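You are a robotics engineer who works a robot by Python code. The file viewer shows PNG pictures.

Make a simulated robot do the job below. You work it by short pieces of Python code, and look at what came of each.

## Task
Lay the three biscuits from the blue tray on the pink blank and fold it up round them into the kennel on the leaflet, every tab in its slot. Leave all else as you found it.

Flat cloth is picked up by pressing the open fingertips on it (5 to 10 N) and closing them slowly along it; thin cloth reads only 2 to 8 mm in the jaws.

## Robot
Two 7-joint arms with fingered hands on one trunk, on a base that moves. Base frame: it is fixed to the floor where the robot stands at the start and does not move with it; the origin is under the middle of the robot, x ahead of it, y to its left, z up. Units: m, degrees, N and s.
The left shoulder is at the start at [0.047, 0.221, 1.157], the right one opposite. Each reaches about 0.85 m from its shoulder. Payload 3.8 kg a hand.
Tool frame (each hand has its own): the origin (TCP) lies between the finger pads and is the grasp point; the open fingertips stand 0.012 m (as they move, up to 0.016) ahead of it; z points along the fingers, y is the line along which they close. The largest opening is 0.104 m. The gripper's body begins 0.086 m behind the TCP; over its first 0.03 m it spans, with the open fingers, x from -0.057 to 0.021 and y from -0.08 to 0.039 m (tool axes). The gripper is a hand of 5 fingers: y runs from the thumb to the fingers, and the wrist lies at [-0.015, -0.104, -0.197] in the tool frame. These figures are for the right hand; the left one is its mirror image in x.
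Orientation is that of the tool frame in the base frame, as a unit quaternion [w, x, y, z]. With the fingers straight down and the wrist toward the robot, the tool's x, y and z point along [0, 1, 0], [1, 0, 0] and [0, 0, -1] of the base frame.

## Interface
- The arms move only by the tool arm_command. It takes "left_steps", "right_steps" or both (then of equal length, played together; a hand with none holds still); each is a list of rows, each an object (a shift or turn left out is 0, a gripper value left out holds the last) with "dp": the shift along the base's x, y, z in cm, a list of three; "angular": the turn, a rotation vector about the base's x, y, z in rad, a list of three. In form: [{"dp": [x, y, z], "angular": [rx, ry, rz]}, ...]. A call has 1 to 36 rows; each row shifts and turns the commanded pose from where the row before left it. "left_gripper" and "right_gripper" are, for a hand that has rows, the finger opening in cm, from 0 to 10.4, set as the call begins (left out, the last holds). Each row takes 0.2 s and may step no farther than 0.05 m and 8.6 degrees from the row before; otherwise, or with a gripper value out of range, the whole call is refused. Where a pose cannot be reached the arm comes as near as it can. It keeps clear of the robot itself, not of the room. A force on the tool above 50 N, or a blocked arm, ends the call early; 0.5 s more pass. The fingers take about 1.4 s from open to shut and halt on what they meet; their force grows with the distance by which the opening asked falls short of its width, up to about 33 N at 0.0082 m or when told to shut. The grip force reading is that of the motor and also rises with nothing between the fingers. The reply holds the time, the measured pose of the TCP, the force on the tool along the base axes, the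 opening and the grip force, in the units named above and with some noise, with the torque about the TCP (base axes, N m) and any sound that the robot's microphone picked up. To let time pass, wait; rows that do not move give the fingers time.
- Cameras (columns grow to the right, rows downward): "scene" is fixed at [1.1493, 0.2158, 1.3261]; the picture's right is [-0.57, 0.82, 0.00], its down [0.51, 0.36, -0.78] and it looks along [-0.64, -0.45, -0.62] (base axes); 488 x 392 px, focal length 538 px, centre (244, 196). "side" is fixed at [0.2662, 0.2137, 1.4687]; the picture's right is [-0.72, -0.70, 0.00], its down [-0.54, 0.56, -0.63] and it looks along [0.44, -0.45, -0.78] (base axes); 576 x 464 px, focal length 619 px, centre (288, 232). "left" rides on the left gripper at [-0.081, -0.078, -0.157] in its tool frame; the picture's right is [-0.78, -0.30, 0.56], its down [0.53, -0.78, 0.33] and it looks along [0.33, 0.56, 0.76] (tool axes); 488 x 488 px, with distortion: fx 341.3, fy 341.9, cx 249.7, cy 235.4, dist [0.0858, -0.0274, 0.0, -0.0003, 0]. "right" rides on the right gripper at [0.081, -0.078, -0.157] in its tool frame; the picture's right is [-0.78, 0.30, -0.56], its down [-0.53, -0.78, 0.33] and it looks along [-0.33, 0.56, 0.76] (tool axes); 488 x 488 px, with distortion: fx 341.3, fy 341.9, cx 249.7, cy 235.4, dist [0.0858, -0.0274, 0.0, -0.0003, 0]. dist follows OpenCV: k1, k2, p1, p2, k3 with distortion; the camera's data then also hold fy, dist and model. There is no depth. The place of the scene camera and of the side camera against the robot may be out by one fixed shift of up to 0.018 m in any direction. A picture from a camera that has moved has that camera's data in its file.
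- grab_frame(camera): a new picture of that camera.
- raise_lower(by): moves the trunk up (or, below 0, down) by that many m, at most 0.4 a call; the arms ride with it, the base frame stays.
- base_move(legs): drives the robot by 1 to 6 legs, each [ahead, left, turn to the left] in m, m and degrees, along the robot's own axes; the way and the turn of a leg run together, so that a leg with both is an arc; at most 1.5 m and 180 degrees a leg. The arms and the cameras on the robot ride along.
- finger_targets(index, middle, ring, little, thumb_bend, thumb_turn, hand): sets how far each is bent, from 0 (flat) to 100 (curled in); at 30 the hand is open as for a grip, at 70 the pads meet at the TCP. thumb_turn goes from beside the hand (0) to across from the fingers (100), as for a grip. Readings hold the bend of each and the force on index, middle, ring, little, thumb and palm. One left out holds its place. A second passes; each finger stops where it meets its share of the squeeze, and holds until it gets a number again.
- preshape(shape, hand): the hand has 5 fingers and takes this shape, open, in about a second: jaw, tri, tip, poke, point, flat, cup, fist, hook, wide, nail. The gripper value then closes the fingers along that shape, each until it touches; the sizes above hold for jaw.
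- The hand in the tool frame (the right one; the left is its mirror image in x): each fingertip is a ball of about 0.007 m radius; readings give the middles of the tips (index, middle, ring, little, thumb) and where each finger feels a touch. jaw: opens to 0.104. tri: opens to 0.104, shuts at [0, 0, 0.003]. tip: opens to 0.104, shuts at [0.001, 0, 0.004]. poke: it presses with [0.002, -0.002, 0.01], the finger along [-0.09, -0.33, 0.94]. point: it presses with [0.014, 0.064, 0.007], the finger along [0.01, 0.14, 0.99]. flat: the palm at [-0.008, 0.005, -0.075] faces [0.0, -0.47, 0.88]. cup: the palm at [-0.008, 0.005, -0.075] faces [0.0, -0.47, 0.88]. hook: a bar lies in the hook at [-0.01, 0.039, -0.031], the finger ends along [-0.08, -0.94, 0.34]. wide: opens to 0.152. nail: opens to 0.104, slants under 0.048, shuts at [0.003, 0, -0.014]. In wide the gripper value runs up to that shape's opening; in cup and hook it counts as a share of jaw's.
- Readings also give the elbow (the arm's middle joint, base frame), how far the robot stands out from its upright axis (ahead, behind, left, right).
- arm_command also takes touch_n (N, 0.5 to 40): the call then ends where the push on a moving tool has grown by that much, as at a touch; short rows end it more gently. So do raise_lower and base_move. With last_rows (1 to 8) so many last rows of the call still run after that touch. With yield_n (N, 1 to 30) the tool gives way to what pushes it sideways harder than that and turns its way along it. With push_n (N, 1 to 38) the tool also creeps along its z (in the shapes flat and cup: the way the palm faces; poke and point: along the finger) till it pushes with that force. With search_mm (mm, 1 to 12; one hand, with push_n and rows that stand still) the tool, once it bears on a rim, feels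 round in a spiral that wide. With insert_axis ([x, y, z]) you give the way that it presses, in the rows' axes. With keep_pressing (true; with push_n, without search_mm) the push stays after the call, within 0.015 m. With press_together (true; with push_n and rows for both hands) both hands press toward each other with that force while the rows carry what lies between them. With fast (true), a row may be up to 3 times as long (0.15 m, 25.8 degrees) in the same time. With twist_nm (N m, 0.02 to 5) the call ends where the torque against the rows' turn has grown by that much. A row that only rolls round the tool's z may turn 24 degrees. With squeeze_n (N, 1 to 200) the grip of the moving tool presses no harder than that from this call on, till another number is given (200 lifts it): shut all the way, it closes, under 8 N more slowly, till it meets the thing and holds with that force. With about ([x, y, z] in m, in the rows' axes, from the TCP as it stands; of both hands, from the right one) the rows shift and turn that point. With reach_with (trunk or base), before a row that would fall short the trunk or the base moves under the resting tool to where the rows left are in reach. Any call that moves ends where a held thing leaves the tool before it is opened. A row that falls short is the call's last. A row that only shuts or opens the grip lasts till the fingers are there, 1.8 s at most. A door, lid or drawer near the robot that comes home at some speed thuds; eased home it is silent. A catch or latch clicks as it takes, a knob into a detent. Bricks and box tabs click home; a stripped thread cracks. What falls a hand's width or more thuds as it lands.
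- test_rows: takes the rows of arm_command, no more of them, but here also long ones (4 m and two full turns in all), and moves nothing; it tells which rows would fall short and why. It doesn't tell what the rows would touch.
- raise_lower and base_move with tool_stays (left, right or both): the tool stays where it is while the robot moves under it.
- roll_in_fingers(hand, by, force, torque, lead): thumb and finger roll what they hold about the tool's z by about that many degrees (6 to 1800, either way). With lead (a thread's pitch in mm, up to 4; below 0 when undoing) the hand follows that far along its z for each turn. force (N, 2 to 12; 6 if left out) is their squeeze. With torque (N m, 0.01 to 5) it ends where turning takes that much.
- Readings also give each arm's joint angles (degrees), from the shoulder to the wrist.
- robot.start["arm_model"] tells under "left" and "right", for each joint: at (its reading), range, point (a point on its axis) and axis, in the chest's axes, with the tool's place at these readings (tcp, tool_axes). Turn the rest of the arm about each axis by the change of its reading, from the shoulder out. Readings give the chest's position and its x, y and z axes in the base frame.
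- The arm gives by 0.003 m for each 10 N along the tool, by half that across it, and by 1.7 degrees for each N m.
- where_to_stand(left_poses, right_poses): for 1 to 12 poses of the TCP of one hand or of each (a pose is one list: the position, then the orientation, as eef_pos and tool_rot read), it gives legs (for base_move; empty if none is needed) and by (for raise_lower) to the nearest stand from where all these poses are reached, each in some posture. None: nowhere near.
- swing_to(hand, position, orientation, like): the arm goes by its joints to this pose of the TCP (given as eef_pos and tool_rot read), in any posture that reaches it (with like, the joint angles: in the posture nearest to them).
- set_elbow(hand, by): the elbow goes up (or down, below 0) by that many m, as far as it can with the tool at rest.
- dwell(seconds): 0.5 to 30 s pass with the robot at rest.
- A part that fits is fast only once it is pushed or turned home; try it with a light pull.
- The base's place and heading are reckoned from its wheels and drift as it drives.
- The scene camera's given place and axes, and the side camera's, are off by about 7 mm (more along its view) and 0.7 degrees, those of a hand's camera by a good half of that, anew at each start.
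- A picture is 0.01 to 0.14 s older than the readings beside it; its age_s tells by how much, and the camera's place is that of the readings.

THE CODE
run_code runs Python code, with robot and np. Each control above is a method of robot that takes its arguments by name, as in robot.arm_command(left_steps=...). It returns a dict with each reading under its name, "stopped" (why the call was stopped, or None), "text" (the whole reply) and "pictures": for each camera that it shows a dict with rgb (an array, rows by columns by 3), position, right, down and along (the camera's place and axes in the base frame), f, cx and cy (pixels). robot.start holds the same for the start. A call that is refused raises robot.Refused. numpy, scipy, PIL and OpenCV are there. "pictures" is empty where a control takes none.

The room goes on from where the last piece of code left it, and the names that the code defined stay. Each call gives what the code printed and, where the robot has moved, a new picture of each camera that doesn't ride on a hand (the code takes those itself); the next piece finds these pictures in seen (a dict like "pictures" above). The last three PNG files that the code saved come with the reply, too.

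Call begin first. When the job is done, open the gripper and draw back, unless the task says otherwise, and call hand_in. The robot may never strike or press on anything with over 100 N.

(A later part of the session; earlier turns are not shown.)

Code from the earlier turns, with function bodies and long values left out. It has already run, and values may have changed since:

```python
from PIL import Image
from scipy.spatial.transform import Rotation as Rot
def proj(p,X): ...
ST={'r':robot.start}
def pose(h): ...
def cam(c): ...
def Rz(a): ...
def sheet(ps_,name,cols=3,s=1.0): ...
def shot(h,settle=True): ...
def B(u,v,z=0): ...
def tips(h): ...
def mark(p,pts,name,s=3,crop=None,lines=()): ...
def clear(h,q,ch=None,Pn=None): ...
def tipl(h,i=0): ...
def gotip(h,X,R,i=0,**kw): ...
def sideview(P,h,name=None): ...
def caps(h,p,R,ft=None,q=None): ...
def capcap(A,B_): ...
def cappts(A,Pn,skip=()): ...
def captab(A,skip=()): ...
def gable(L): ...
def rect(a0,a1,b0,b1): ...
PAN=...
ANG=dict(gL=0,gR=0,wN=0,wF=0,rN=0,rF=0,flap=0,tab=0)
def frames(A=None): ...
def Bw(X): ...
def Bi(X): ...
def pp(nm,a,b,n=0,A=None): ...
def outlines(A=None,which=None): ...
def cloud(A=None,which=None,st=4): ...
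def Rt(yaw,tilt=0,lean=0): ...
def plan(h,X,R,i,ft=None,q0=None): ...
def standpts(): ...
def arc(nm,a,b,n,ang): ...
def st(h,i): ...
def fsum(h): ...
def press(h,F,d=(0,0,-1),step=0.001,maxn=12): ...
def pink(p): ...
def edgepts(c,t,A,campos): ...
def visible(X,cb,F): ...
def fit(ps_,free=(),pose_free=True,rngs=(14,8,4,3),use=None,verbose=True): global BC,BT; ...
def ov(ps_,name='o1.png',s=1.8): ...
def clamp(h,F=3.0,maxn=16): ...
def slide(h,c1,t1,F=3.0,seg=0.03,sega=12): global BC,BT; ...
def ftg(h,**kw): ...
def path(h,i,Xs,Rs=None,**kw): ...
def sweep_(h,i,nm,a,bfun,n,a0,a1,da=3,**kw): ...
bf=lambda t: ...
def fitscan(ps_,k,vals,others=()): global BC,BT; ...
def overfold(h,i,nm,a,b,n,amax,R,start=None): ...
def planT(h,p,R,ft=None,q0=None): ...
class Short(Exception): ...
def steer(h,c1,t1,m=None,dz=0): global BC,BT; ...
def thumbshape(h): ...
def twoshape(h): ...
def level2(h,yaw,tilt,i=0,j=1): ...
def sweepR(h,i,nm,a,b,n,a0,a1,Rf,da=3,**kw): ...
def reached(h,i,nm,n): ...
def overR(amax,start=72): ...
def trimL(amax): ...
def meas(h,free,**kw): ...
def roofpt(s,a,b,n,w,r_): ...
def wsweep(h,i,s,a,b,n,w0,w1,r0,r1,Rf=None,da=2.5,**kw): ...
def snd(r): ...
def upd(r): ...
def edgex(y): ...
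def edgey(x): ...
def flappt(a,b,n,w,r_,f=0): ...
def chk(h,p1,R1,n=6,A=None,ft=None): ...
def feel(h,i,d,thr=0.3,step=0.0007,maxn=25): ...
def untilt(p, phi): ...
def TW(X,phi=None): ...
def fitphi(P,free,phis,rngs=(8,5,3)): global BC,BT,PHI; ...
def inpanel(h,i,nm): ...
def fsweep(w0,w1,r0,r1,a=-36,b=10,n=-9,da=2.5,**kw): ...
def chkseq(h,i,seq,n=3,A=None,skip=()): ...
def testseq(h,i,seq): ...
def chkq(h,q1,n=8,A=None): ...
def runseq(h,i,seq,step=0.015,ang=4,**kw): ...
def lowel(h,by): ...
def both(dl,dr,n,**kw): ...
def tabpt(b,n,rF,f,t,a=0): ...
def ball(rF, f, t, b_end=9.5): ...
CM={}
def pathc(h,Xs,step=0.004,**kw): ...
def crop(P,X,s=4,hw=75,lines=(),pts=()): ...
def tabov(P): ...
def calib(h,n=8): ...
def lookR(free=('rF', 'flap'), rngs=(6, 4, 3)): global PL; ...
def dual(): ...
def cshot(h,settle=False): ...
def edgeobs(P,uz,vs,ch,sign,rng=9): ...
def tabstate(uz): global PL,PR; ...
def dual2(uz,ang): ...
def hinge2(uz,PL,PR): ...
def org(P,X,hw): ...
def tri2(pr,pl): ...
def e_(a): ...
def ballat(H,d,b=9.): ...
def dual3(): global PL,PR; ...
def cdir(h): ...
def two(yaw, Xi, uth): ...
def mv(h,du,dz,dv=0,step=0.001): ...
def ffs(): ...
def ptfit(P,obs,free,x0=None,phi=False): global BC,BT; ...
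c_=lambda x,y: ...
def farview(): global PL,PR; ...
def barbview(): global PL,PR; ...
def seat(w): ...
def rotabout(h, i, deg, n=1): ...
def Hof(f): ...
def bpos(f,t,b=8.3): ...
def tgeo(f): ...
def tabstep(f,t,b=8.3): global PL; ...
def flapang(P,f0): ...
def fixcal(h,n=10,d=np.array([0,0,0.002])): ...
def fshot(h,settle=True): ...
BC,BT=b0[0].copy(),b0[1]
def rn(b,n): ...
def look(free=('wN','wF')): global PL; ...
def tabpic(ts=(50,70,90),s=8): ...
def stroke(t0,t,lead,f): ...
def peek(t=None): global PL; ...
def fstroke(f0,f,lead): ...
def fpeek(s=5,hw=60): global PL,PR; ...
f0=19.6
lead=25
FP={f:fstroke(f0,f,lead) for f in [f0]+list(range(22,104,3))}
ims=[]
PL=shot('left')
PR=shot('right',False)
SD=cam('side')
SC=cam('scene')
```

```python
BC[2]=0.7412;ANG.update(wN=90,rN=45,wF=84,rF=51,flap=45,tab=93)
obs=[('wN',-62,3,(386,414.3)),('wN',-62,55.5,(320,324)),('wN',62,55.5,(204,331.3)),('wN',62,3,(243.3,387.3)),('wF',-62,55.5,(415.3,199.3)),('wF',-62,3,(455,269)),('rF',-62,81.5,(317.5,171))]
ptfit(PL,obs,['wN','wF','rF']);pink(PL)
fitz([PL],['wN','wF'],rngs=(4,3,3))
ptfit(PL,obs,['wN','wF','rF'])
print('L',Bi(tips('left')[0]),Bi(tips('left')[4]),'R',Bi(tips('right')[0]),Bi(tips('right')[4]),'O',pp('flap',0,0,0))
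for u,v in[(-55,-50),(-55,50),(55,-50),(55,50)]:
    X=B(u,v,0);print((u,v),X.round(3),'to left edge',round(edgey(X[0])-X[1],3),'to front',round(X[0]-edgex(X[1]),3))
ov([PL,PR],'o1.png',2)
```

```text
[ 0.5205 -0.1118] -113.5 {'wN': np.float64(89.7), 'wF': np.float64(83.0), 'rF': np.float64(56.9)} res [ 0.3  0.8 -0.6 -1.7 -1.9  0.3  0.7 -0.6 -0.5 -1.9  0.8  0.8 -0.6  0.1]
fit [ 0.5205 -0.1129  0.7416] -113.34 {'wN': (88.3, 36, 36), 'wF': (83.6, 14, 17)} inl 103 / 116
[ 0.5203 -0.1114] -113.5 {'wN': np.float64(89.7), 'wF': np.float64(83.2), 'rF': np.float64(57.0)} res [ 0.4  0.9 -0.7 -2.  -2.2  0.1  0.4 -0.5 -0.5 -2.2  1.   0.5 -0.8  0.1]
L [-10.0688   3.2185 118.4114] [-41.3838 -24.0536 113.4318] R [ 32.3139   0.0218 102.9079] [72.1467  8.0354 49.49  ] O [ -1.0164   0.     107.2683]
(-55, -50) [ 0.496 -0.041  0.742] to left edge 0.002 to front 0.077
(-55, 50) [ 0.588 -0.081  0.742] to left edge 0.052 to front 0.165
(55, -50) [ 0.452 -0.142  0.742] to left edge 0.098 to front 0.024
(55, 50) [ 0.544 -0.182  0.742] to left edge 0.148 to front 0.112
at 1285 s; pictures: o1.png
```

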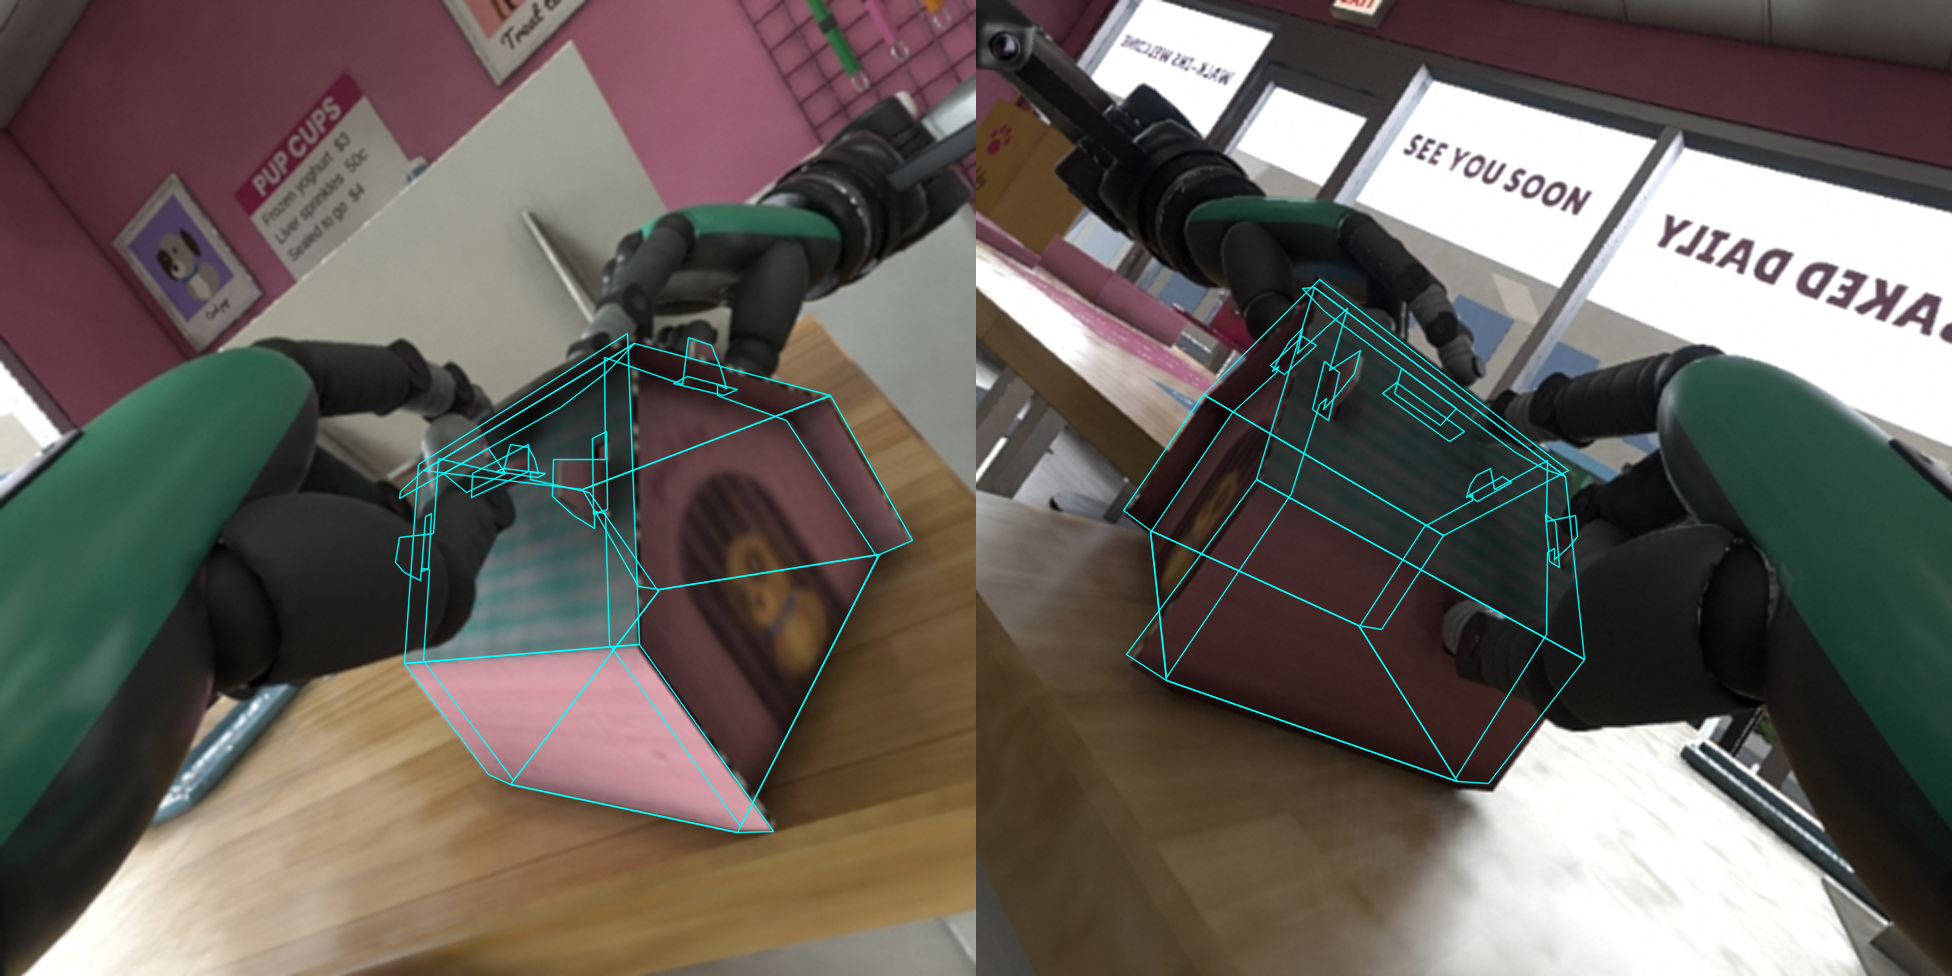

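```python
BC[:2]=[0.5204,-0.1120];BT=-113.4;ANG.update(wN=89.5,rN=45.5,wF=83.3,rF=56)
CM['right']=tips('right')[0];CM['left']=tips('left')[0]
def rs(): print('   R idx',Bi(tips('right')[0]).round(1),'th',Bi(tips('right')[4]).round(1),ffs(),ST['r']['right_joint angles'])
rotabout('right',4,-6,3);rs()
for k in range(8):
    mv('right',-1.3,0);rs()
    if ffs()[0]>0.4 or ffs()[1]>0.4: break
```

```text
R idx [26.8 -0.3 99.1] th [72.   7.7 50.1] (0.0, 0.0, 2.3) [9.6, 24.0, -4.1, 86.0, 112.3, -53.4, -92.5]
   R idx [24.9  2.3 99.6] th [70.1 10.3 50.6] (0.1, 0.1, 2.2) [9.8, 23.9, -4.2, 85.7, 112.3, -53.5, -92.6]
   R idx [21.9  0.1 99.6] th [67.   8.1 50.6] (0.0, 0.1, 2.3) [9.7, 23.7, -4.3, 86.0, 112.1, -53.2, -92.5]
   R idx [22.2 -0.5 98.7] th [67.2  6.9 50.2] (0.0, 0.5, 1.7) [9.8, 23.7, -4.4, 85.9, 112.1, -53.2, -92.5]
at 1289 s; pictures: scene, side
```

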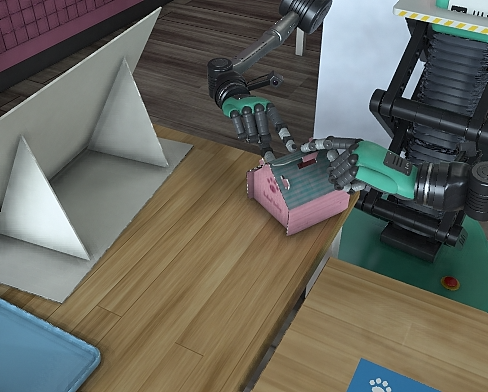

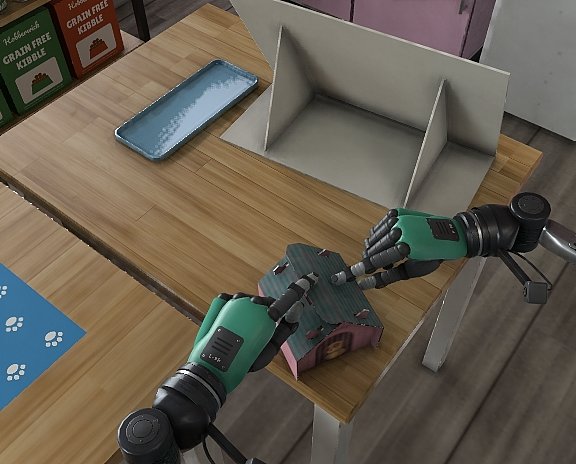

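```python
for k in range(7):
    mv('right',-0.15,-1.0);rs()
    if ffs()[0]>0.9: break
def bv2(s=5):
    global PR
    PR=shot('right',False);c=proj(PR,B(32,-51,88)).astype(int)
    return np.clip(mark(PR,[],None,s,(c[0]-40,c[1]-40,c[0]+40,c[1]+40))*1.6,0,255).astype(np.uint8)
ims=[bv2()]
if ffs()[0]>0.9:
    for k in range(4):
        mv('left',0,2.0,step=0.0007);print(ffs());ims.append(bv2())
sheet(ims,'o1.png',5,1.0)
```

```text
R idx [22.8 -0.4 97.5] th [67.1  7.8 50.1] (0.1, 1.0, 2.1) [9.8, 23.6, -4.4, 85.6, 112.1, -53.3, -92.7]
   R idx [21.  -0.7 95.8] th [64.3  6.9 54.1] (0.1, 1.7, 2.3) [9.9, 23.4, -4.5, 85.5, 112.1, -53.3, -92.9]
   R idx [20.  -0.3 95.4] th [65.9  7.7 46.6] (0.6, 0.0, 2.0) [9.9, 23.3, -4.4, 85.4, 112.1, -53.3, -93.0]
   R idx [20.3  0.2 95.3] th [66.6  8.1 44.4] (0.9, 0.1, 1.4) [9.9, 23.1, -4.4, 84.9, 112.2, -53.5, -93.4]
   R idx [19.9  0.5 94.7] th [66.3  8.4 43.9] (1.7, 0.1, 1.5) [10.1, 23.0, -4.4, 84.6, 112.3, -53.7, -93.7]
(1.4, 0.0, 0.9)
(1.2, 0.1, 0.0)
(1.0, 0.0, 0.0)
(0.8, 0.0, 0.1)
at 1297 s; pictures: scene, side, o1.png
```

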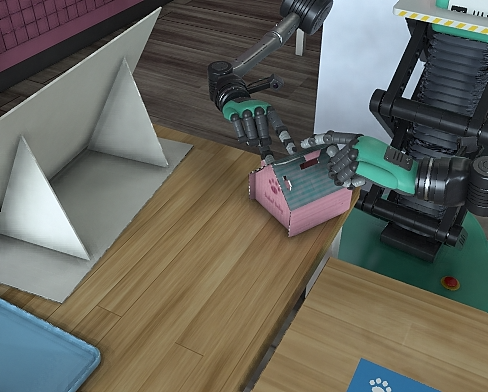

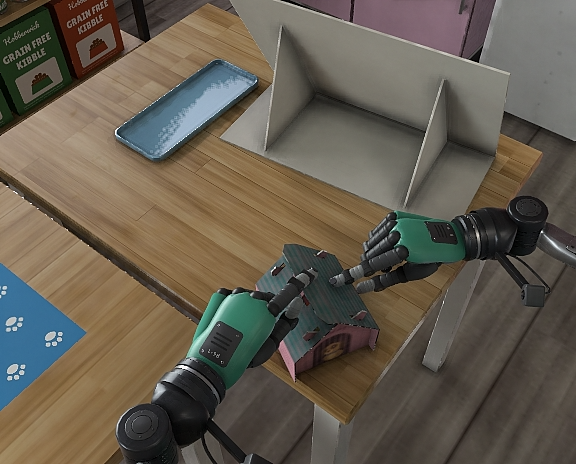

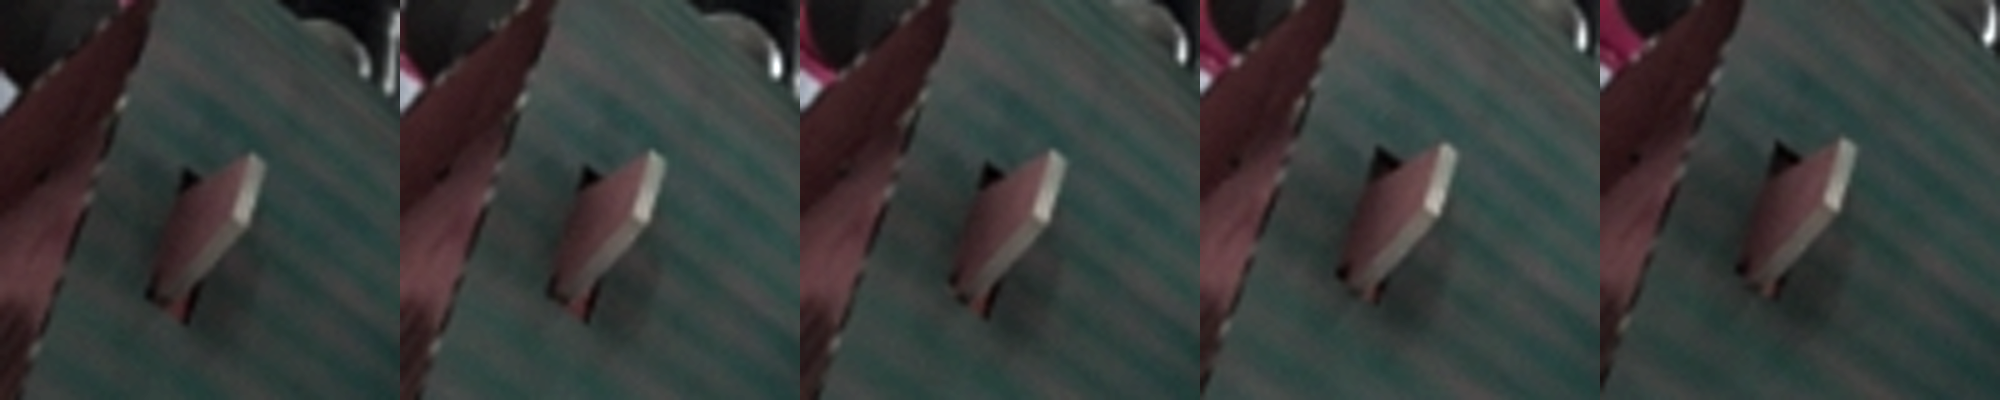

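```python
mv('left',0,6,step=0.002);mv('left',-55,0,step=0.006);print(ffs())
r=upd(robot.finger_targets(index=15,thumb_bend=66,thumb_turn=100,hand='left'));r=upd(robot.dwell(seconds=1.0))
print(r['left_bend'],r['left_fingertips'],r['left_shape'])
CM['left']=tips('left')[0]
ANG.update(wN=89.5,rN=44,wF=86,rF=50,flap=35)
PL=shot('left');pink(PL);fitz([PL],['wN','wF'],rngs=(8,5,3,3))
print('L',Bi(tips('left')[0]),Bi(tips('left')[4]),ffs())
d=tipl('left',4)-tipl('left',0)
for yaw in(35,25,15):
    for tilt in(-45,-50,-55):
        print(yaw,tilt,(Rz(BT).T@Rt(yaw,tilt)@d*1000).round(1))
print(np.degrees(Rot.from_matrix(pose('left')[1]@Rt(35,-45).T).as_rotvec()))
ov([PL],'o1.png',2)
```

```text
(1.0, 0.1, 0.0)
[14.0, 100.0, 100.0, 100.0, 42.0, 98.0] [[-0.0092, 0.0801, -0.0084], [0.0097, -0.0064, -0.0573], [0.0239, -0.0082, -0.0621], [0.0375, -0.0094, -0.0665], [-0.0002, -0.007, -0.0004]] fingers
fit [ 0.5234 -0.1081  0.7464] -112.88 {'wN': (89.1, 24, 26), 'wF': (85.9, 11, 12)} inl 81 / 105
L [-57.4047   8.7299 144.2717] [-106.4775  -15.2653   75.3696] (0.9, 0.0, 0.0)
35 -45 [-51.  -24.7 -67.2]
35 -50 [-46.  -21.2 -71.9]
35 -55 [-40.7 -17.5 -75.9]
25 -45 [-54.5 -15.5 -67.2]
25 -50 [-49.  -12.9 -71.9]
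25 -55 [-43.1 -10.2 -75.9]
15 -45 [-56.4  -5.8 -67.2]
15 -50 [-50.5  -4.2 -71.9]
15 -55 [-44.3  -2.5 -75.9]
[-1.731   0.4302 -0.441 ]
at 1303 s; pictures: scene, side, o1.png
```

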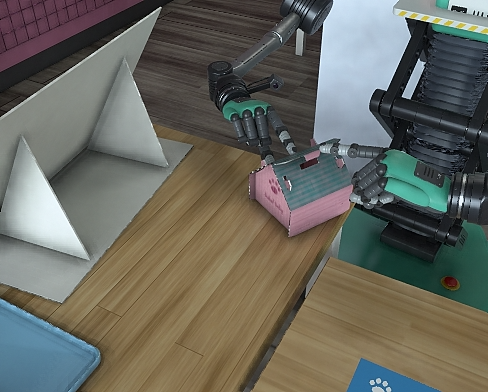

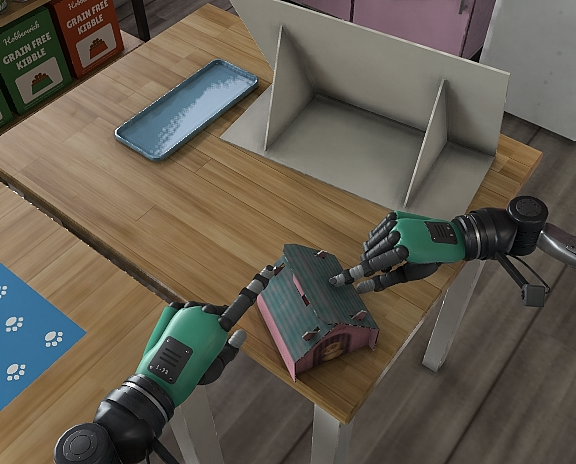

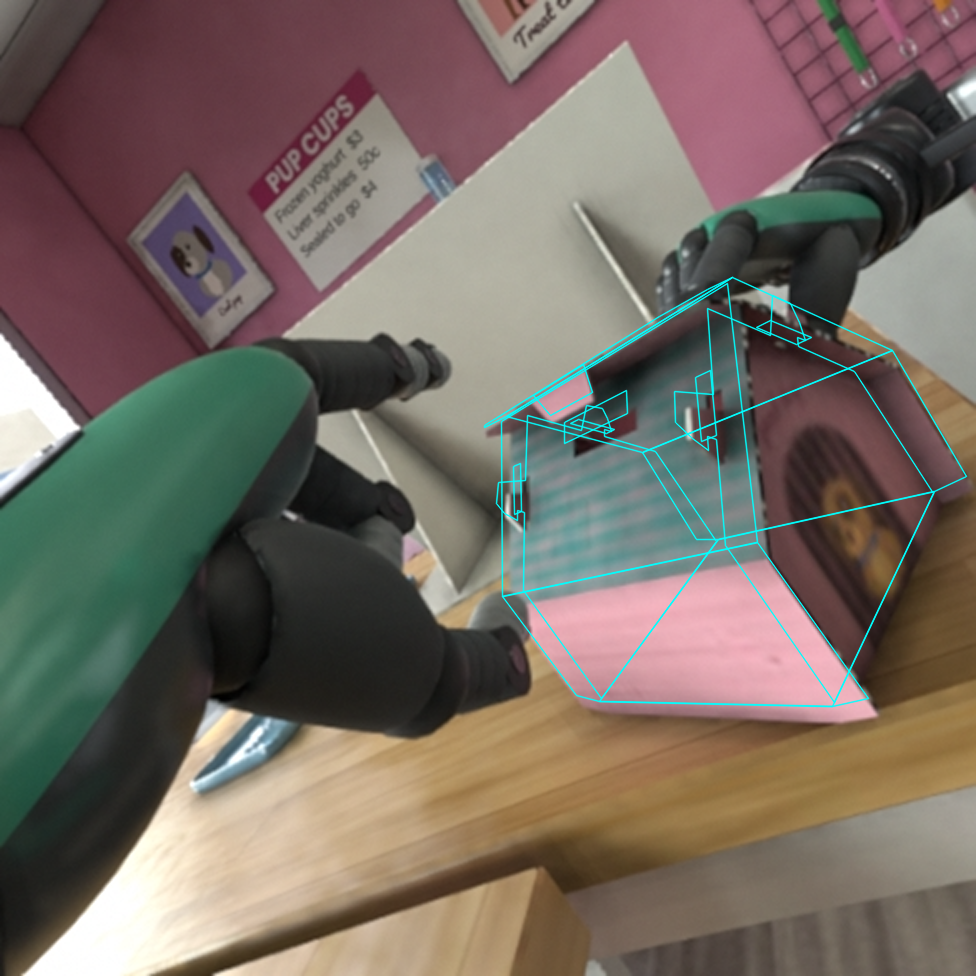

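```python
BC[2]=0.7412
obs=[('wN',-62,3,(438.3,357.3)),('wN',-62,55.5,(382.7,279)),('wN',62,3,(296.3,355)),('wF',-62,55.5,(449.7,182.3)),('rF',-62,81.5,(370.3,148.3))]
ptfit(PL,obs,['wF','rF'])
fitz([PL],['wN','wF'],rngs=(4,3,3));ANG['flap']=flapang(PL,38)[0];print(ANG)
print('L',Bi(tips('left')[0]),Bi(tips('left')[4]),'R',Bi(tips('right')[0]),Bi(tips('right')[4]))
ov([PL],'o1.png',2);Image.fromarray(tabpic((80,95,110))).save('o2.png')
R1=Rt(28,-55);R2=Rt(28,-52)
print((Rz(BT).T@R1@d*1000).round(1),(Rz(BT).T@R2@d*1000).round(1))
seq=[(B(-35,3,130),R1),(B(-23,3,126),R1),(B(-17,3,107),R2)]
chkseq('left',0,seq,n=1);testseq('left',0,seq)
print([ (j['range']) for j in robot.start['arm_model']['left']['joints']] if 'joints' in robot.start['arm_model']['left'] else robot.start['arm_model']['left'])
```

```text
[ 0.5229 -0.1076] -113.3 {'wF': np.float64(87.7), 'rF': np.float64(48.9)} res [ 1.1  0.4  1.   0.4 -4.5 -2.9  0.3 -0.6 -0.6  0.1]
fit [ 0.523  -0.1093  0.7408] -112.73 {'wN': (86.7, 28, 33), 'wF': (88.2, 14, 14)} inl 102 / 114
{'gL': 90.3, 'gR': 89.89193770822537, 'wN': 86.70736363939587, 'wF': 88.2410777468589, 'rN': 44, 'rF': np.float64(48.90100530346477), 'flap': 23.68656932496459, 'tab': 93}
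L [-58.6326   8.7235 149.9317] [-107.7663  -15.1467   81.0296] R [24.9041 -3.496  92.5561] [70.7154  4.8466 42.721 ]
[-42.5 -12.4 -75.9] [-46.  -14.3 -73.6]
1.0 e 0.0 box (0.008, 'index') stand (0.298, 'index') other (0.056, 'index', 'index') tab (0.037, 'thumbp') [  51.   11.  -40.   34.  134.  -74. -112.]
1.0 e 0.0 box (0.0, 'index') stand (0.287, 'index') other (0.044, 'index', 'index') tab (0.033, 'thumbp') [  50.   10.  -40.   36.  134.  -72. -112.]
1.0 e 0.0 box (-0.006, 'index') stand (0.276, 'index') other (0.03, 'index', 'index') tab (0.018, 'thumbp') [  50.   10.  -42.   35.  132.  -71. -112.]
4 every row is in reach
left fingertips at the last pose, as now bent (base frame): [[0.533, -0.094, 0.848], [0.544, -0.001, 0.809], [0.558, 0.006, 0.811], [0.57, 0.011, 0.813], [0.537, -0.046, 0.775]]
{'at': [19.58, 13.86, -17.77, 127.55, 4.57, -99.57, 22.72], 'range': [[-66.0, 170.0], [-23.0, 147.0], [-147.0, 147.0], [2.0, 144.0], [-164.0, 164.0], [-115.0, 115.0], [-172.0, 172.0]], 'point': [[0.0398, 0.1521, 0.0002], [0.0398, 0.2211, 0.0002], [0.0683, 0.2421, -0.0799], [0.1621, 0.2823, -0.2595], [0.2422, 0.2426, -0.1971], [0.3609, 0.1577, -0.0285], [0.3995, 0.1577, -0.0677]], 'axis': [[0.0, -1.0, 0.0], [0.9421, 0.0, 0.3353], [-0.3255, -0.2395, 0.9147], [-0.211, -0.9246, -0.3172], [-0.5324, 0.3809, -0.756], [-0.2756, -0.9224, -0.2706], [-0.7007, 0.0001, 0.7135]], 'slides': [False, False, False, False, False, False, False], 'tcp': [0.4902, 0.1427, -0.2104], 'tool_axes': [[0.0001, 1.0, -0.0001], [0.9915, -0.0001, 0.1302], [0.1302, -0.0001, -0.9915]]}
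at 1303 s; pictures: scene, side, o1.png, o2.png
```

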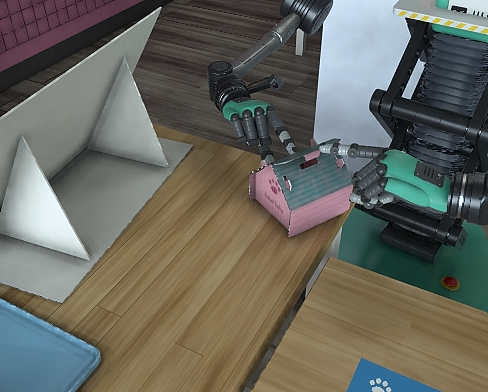

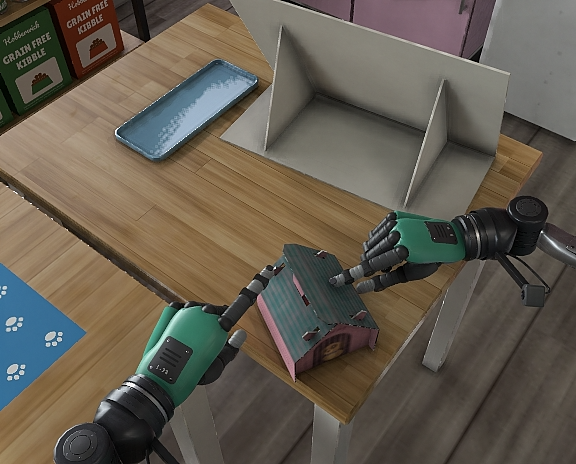

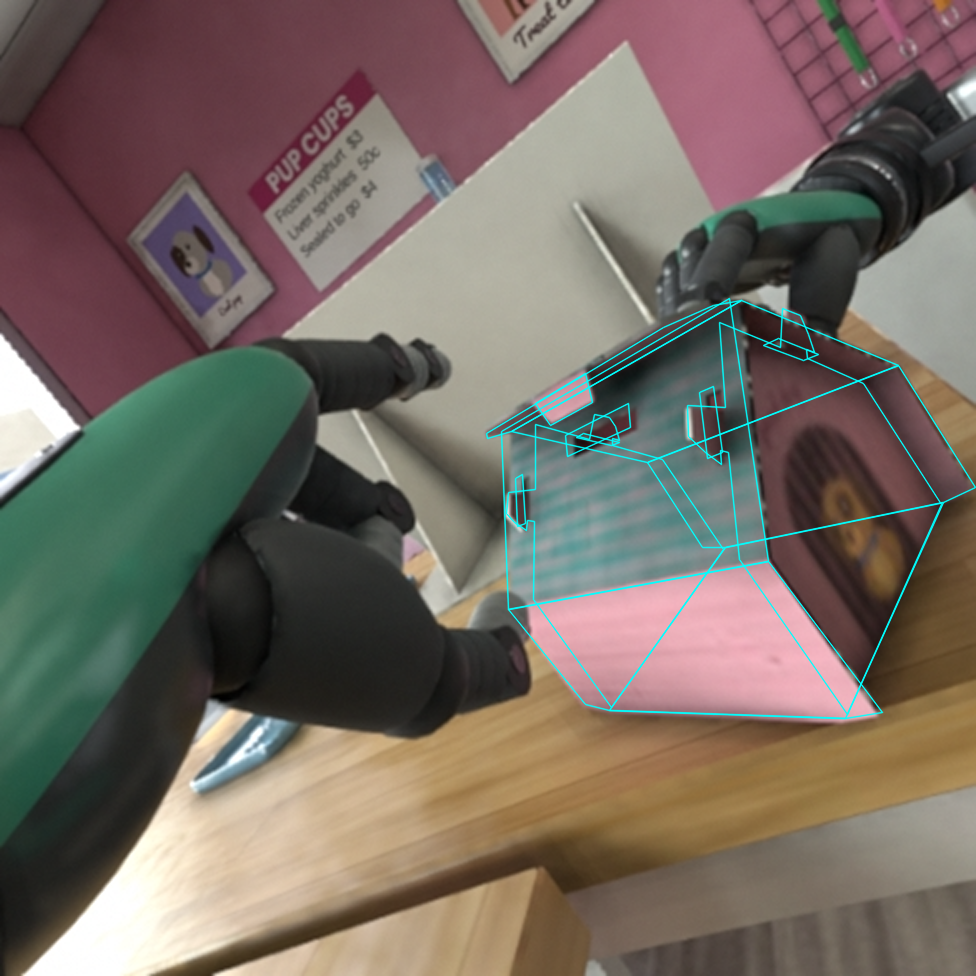

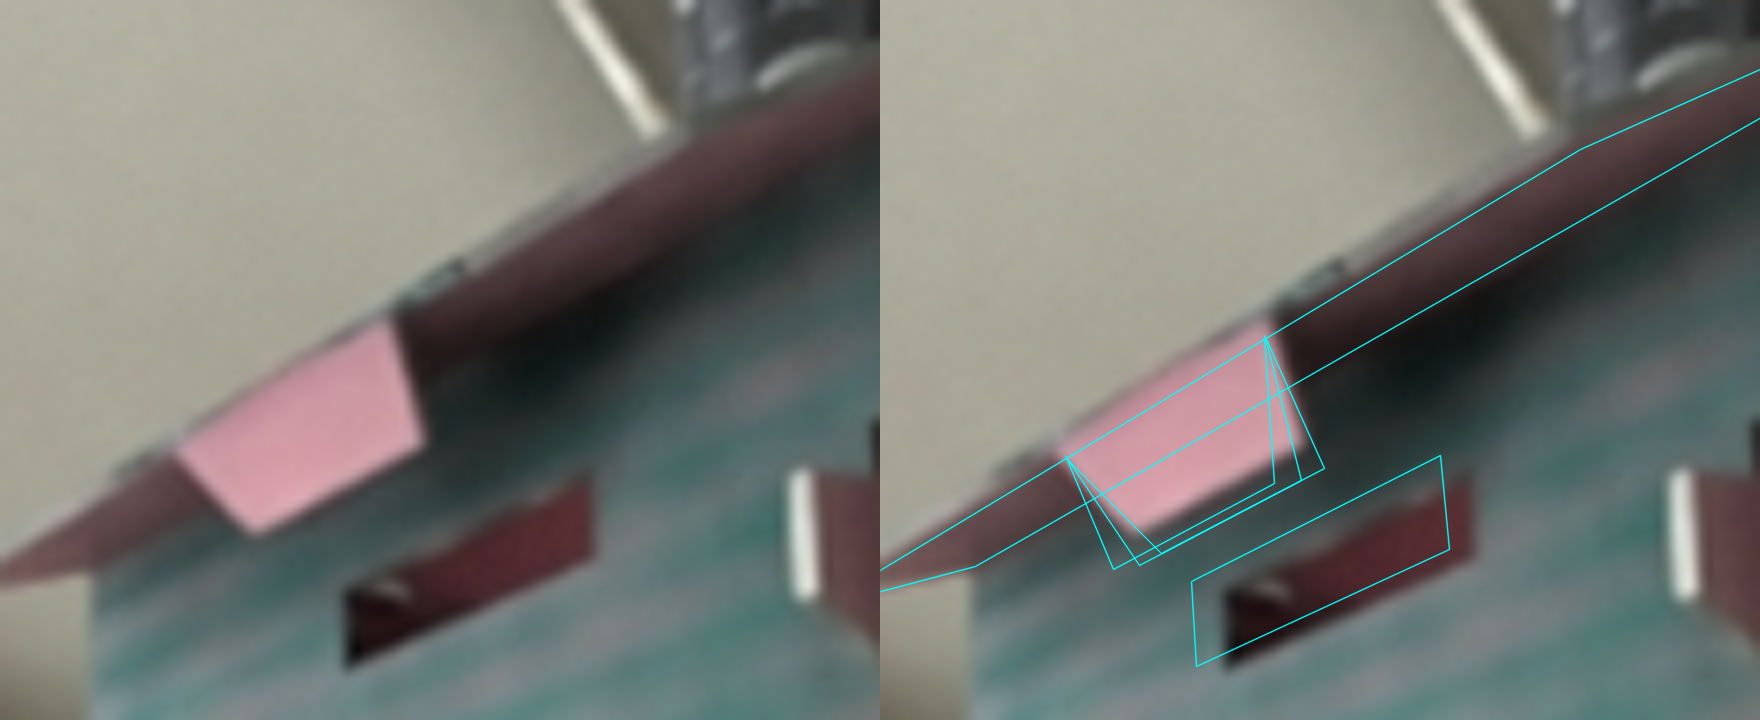

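```python
R1=Rt(30,-55);ANG.update(wN=88,rN=46,wF=87.5,rF=49,flap=23,tab=95)
runseq('left',0,[(B(-50,8,140),R1),(B(-33,8,129),R1)],step=0.008,ang=3)
def f4():
    r=ST['r'];return dict(Ri=r['right_finger forces'][0],Rt=r['right_finger forces'][4],Li=r['left_finger forces'][0],Lt=r['left_finger forces'][4])
PL=shot('left');pink(PL);fitz([PL],['wN','wF'],rngs=(6,4,3,3));CM['left']=tips('left')[0]
print('L',Bi(tips('left')[0]).round(1),Bi(tips('left')[4]).round(1),f4())
ov([PL],'o1.png',2)
```

```text
left [-33.6   7.6 128.7] [48.4, 12.1, -39.2, 39.1, 133.1, -70.0, -110.2] [0.2364, 0.2395, 0.9552]
fit [ 0.5222 -0.1059  0.7422] -112.7 {'wN': (87.3, 23, 26), 'wF': (87.7, 12, 12)} inl 128 / 152
L [-30.8   9.5 127. ] [-73.5  -4.7  51.4] {'Ri': 0.9, 'Rt': 0.0, 'Li': 0.0, 'Lt': 0.0}
at 1306 s; pictures: scene, side, o1.png
```

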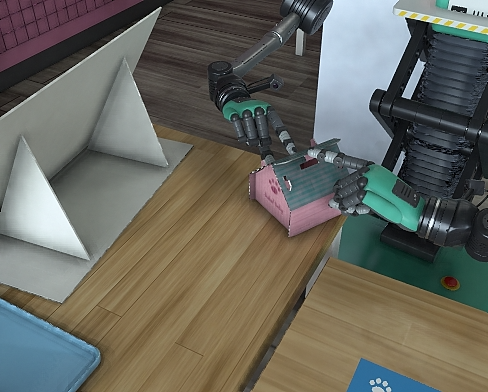

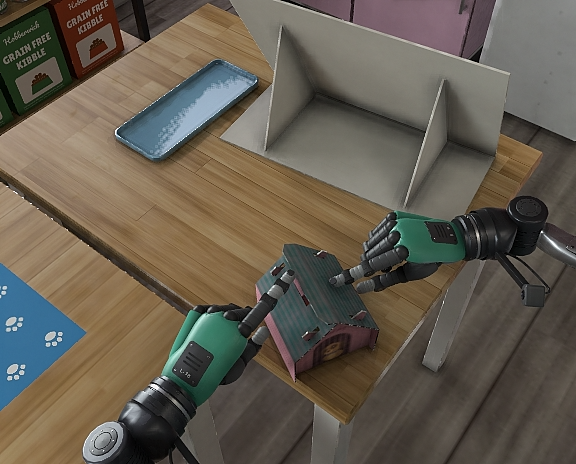

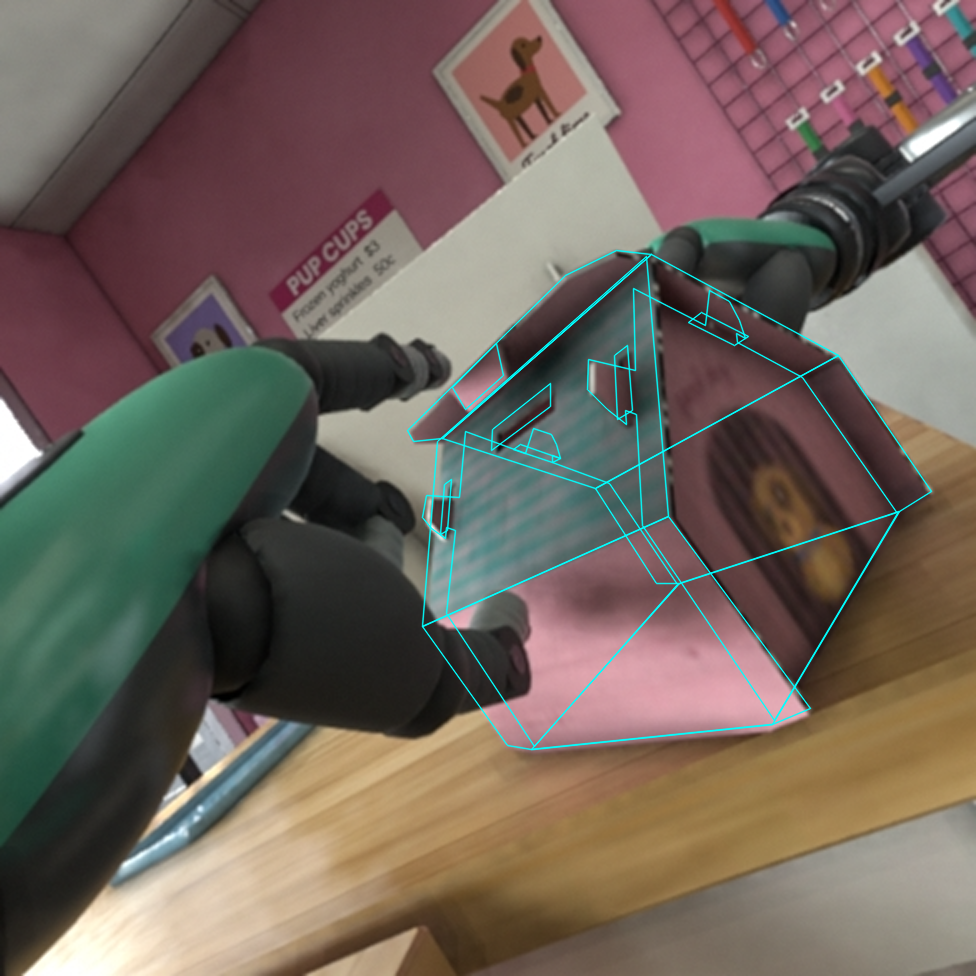

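```python
ims=[]
mv('left',5,1.0,step=0.002)
for k in range(14):
    mv('left',1.4,0,step=0.0007);F=f4();print(k,Bi(tips('left')[4]).round(1),Bi(tips('right')[4]).round(1),F)
    if F['Lt']>0.3: ims.append(bv2(4))
    if F['Rt']>1.6 or F['Lt']>4.5: break
PL=shot('left');pink(PL)
sheet(ims[-12:],'o1.png',6,1.0);Image.fromarray(mark(PL,[],None,2)).save('o2.png')
```

```text
0 [-67.5  -3.3  52.5] [73.6  6.9 41.2] {'Ri': 0.8, 'Rt': 0.0, 'Li': 0.0, 'Lt': 0.1}
1 [-64.9  -4.5  53.1] [73.6  6.9 41.2] {'Ri': 0.7, 'Rt': 0.0, 'Li': 0.0, 'Lt': 0.1}
2 [-65.2  -4.1  53. ] [73.6  6.9 41.2] {'Ri': 0.8, 'Rt': 0.0, 'Li': 0.0, 'Lt': 0.0}
3 [-63.7  -3.6  51.9] [73.5  6.9 41.4] {'Ri': 1.0, 'Rt': 0.1, 'Li': 0.3, 'Lt': 0.0}
4 [-60.4  -9.8  49. ] [73.6  6.9 41.6] {'Ri': 2.0, 'Rt': 0.0, 'Li': 0.1, 'Lt': 1.6}
5 [-62.8  -4.8  49.8] [73.9  6.8 41.4] {'Ri': 1.8, 'Rt': 0.1, 'Li': 0.4, 'Lt': 0.1}
6 [-62.1  -3.6  49.2] [73.5  6.9 41.4] {'Ri': 1.4, 'Rt': 0.0, 'Li': 0.0, 'Lt': 0.5}
7 [-61.   -2.4  50. ] [73.5  6.9 41.5] {'Ri': 1.8, 'Rt': 0.0, 'Li': 0.8, 'Lt': 1.5}
8 [-60.4  -2.4  50.2] [73.7  6.8 41.6] {'Ri': 2.0, 'Rt': 0.1, 'Li': 1.0, 'Lt': 1.9}
9 [-59.7  -4.2  48.9] [73.9  6.7 41.8] {'Ri': 2.7, 'Rt': 0.1, 'Li': 1.3, 'Lt': 2.9}
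  NEW KEY stopped in row 3 (left hand) : the held thing left the tool; the commanded pose is now the measured one
STOP stopped in row 3 (left hand): the held thing left the tool; the commanded pose is now the measured one
10 [-59.2  -3.   48.6] [74.   8.6 44.5] {'Ri': 1.9, 'Rt': 0.0, 'Li': 0.8, 'Lt': 1.6}
  NEW KEY stopped in row 2 (left hand) : the held thing left the tool; the commanded pose is now the measured one
STOP stopped in row 2 (left hand): the held thing left the tool; the commanded pose is now the measured one
11 [-59.   -3.3  50. ] [74.2  8.7 44.7] {'Ri': 1.5, 'Rt': 0.1, 'Li': 0.4, 'Lt': 1.5}
12 [-58.8  -3.5  52.3] [74.3  8.8 44.7] {'Ri': 1.7, 'Rt': 0.1, 'Li': 0.0, 'Lt': 2.3}
13 [-57.9  -3.2  50.3] [73.9  9.2 43.9] {'Ri': 2.5, 'Rt': 0.0, 'Li': 0.1, 'Lt': 3.1}
at 1321 s; pictures: scene, side, o1.png, o2.png
```

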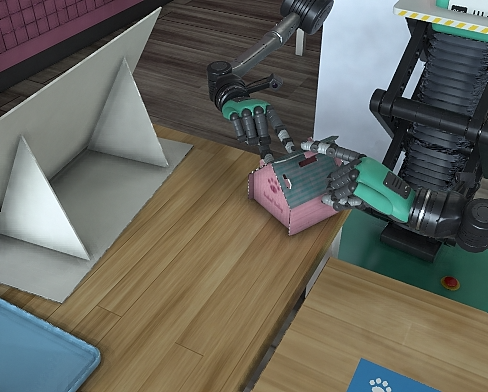

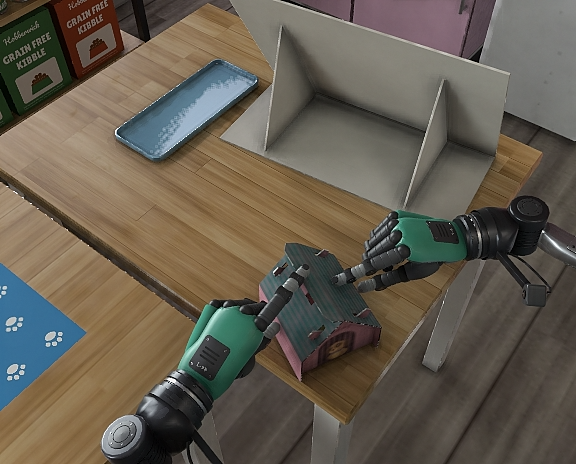

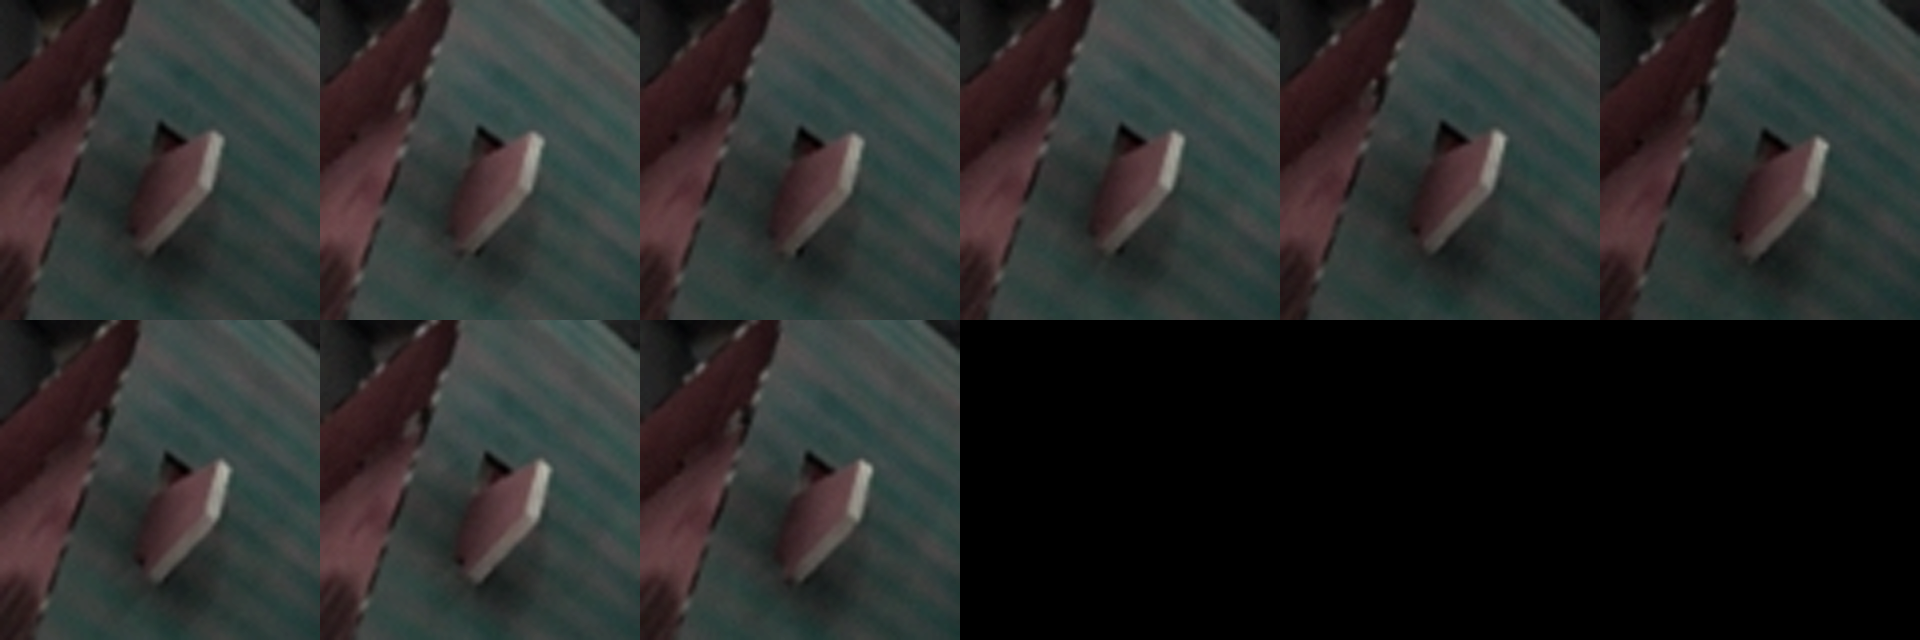

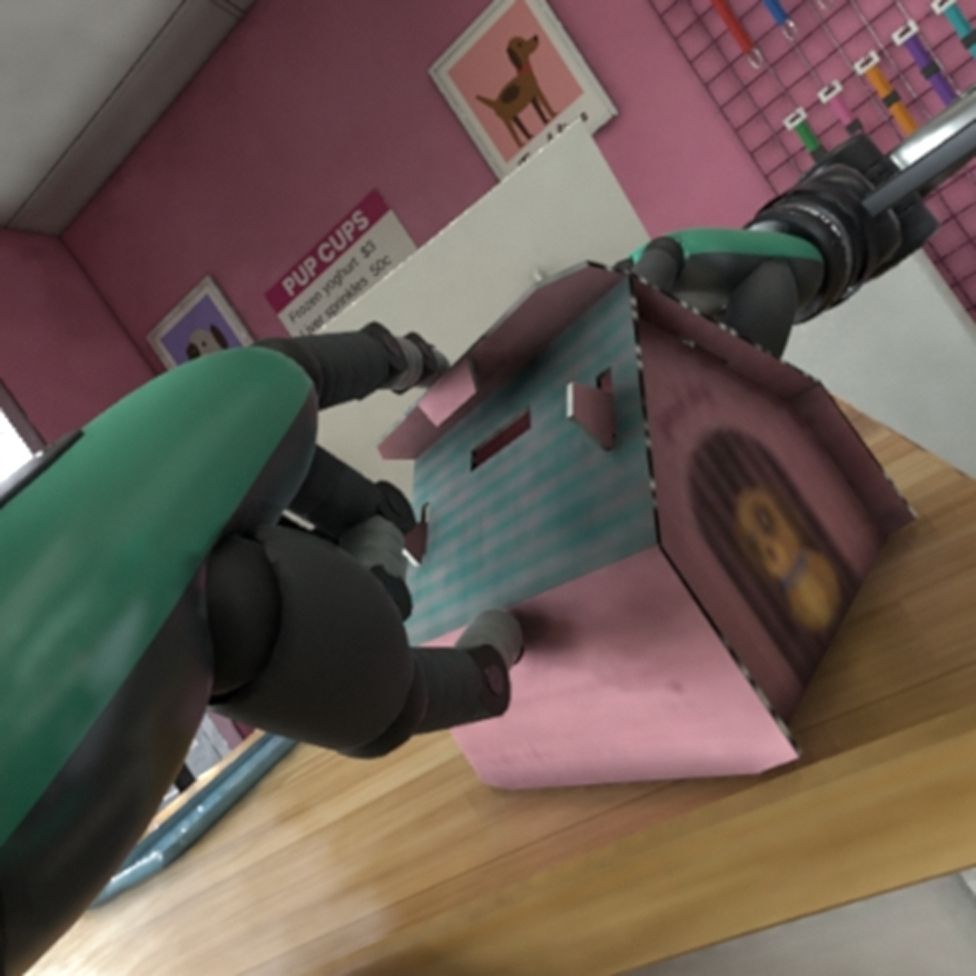

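```python
ims=[];CM['right']=tips('right')[0]
for k in range(10):
    if k%2==0: rotabout('right',0,1.2)
    else: mv('right',-0.6,1.5,step=0.0008)
    F=f4();print(k,Bi(tips('right')[0]).round(1),Bi(tips('right')[4]).round(1),Bi(tips('left')[4]).round(1),F);ims.append(bv2(4))
    if F['Rt']>1.0 or F['Lt']>5: break
PL=shot('left');pink(PL)
sheet(ims[-12:],'o1.png',6,1.0)
ANG.update(wN=90.5,rN=44,wF=90.5,rF=45);BC[:2]+=(Rz(BT)@[0.004,0,0])[:2];fitz([PL],['wN','wF'],rngs=(8,5,3,3));ov([PL],'o2.png',2)
print('L',Bi(tips('left')[0]).round(1),Bi(tips('left')[4]).round(1),'R',Bi(tips('right')[0]).round(1),Bi(tips('right')[4]).round(1))
```

```text
0 [29.7  0.6 93.5] [73.6  7.7 43.3] [-57.3  -3.   51.2] {'Ri': 2.2, 'Rt': 0.0, 'Li': 0.2, 'Lt': 2.7}
1 [29.6  2.3 95.5] [73.   8.4 44.5] [-58.   -3.3  50.1] {'Ri': 2.8, 'Rt': 0.0, 'Li': 0.2, 'Lt': 3.1}
2 [28.7  1.1 95.9] [70.6  7.  43.7] [-58.1  -3.2  50.1] {'Ri': 2.5, 'Rt': 0.0, 'Li': 0.2, 'Lt': 3.0}
3 [28.3  2.2 98.2] [70.4  8.1 46.1] [-57.3  -3.7  48.3] {'Ri': 1.8, 'Rt': 0.2, 'Li': 1.5, 'Lt': 1.5}
4 [28.4  1.9 97. ] [69.   7.7 45.5] [-56.9  -3.3  48.3] {'Ri': 1.3, 'Rt': 1.6, 'Li': 0.5, 'Lt': 2.5}
fit [ 0.521  -0.1093  0.7442] -111.88 {'wN': (97.1, 13, 22), 'wF': (90.8, 3, 6)} inl 96 / 120
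L [-16.2   7.5 129.7] [-61.7  -3.6  48.5] R [23.9 -0.4 95.5] [65.4  7.  45.8]
at 1325 s; pictures: scene, side, o1.png, o2.png
```

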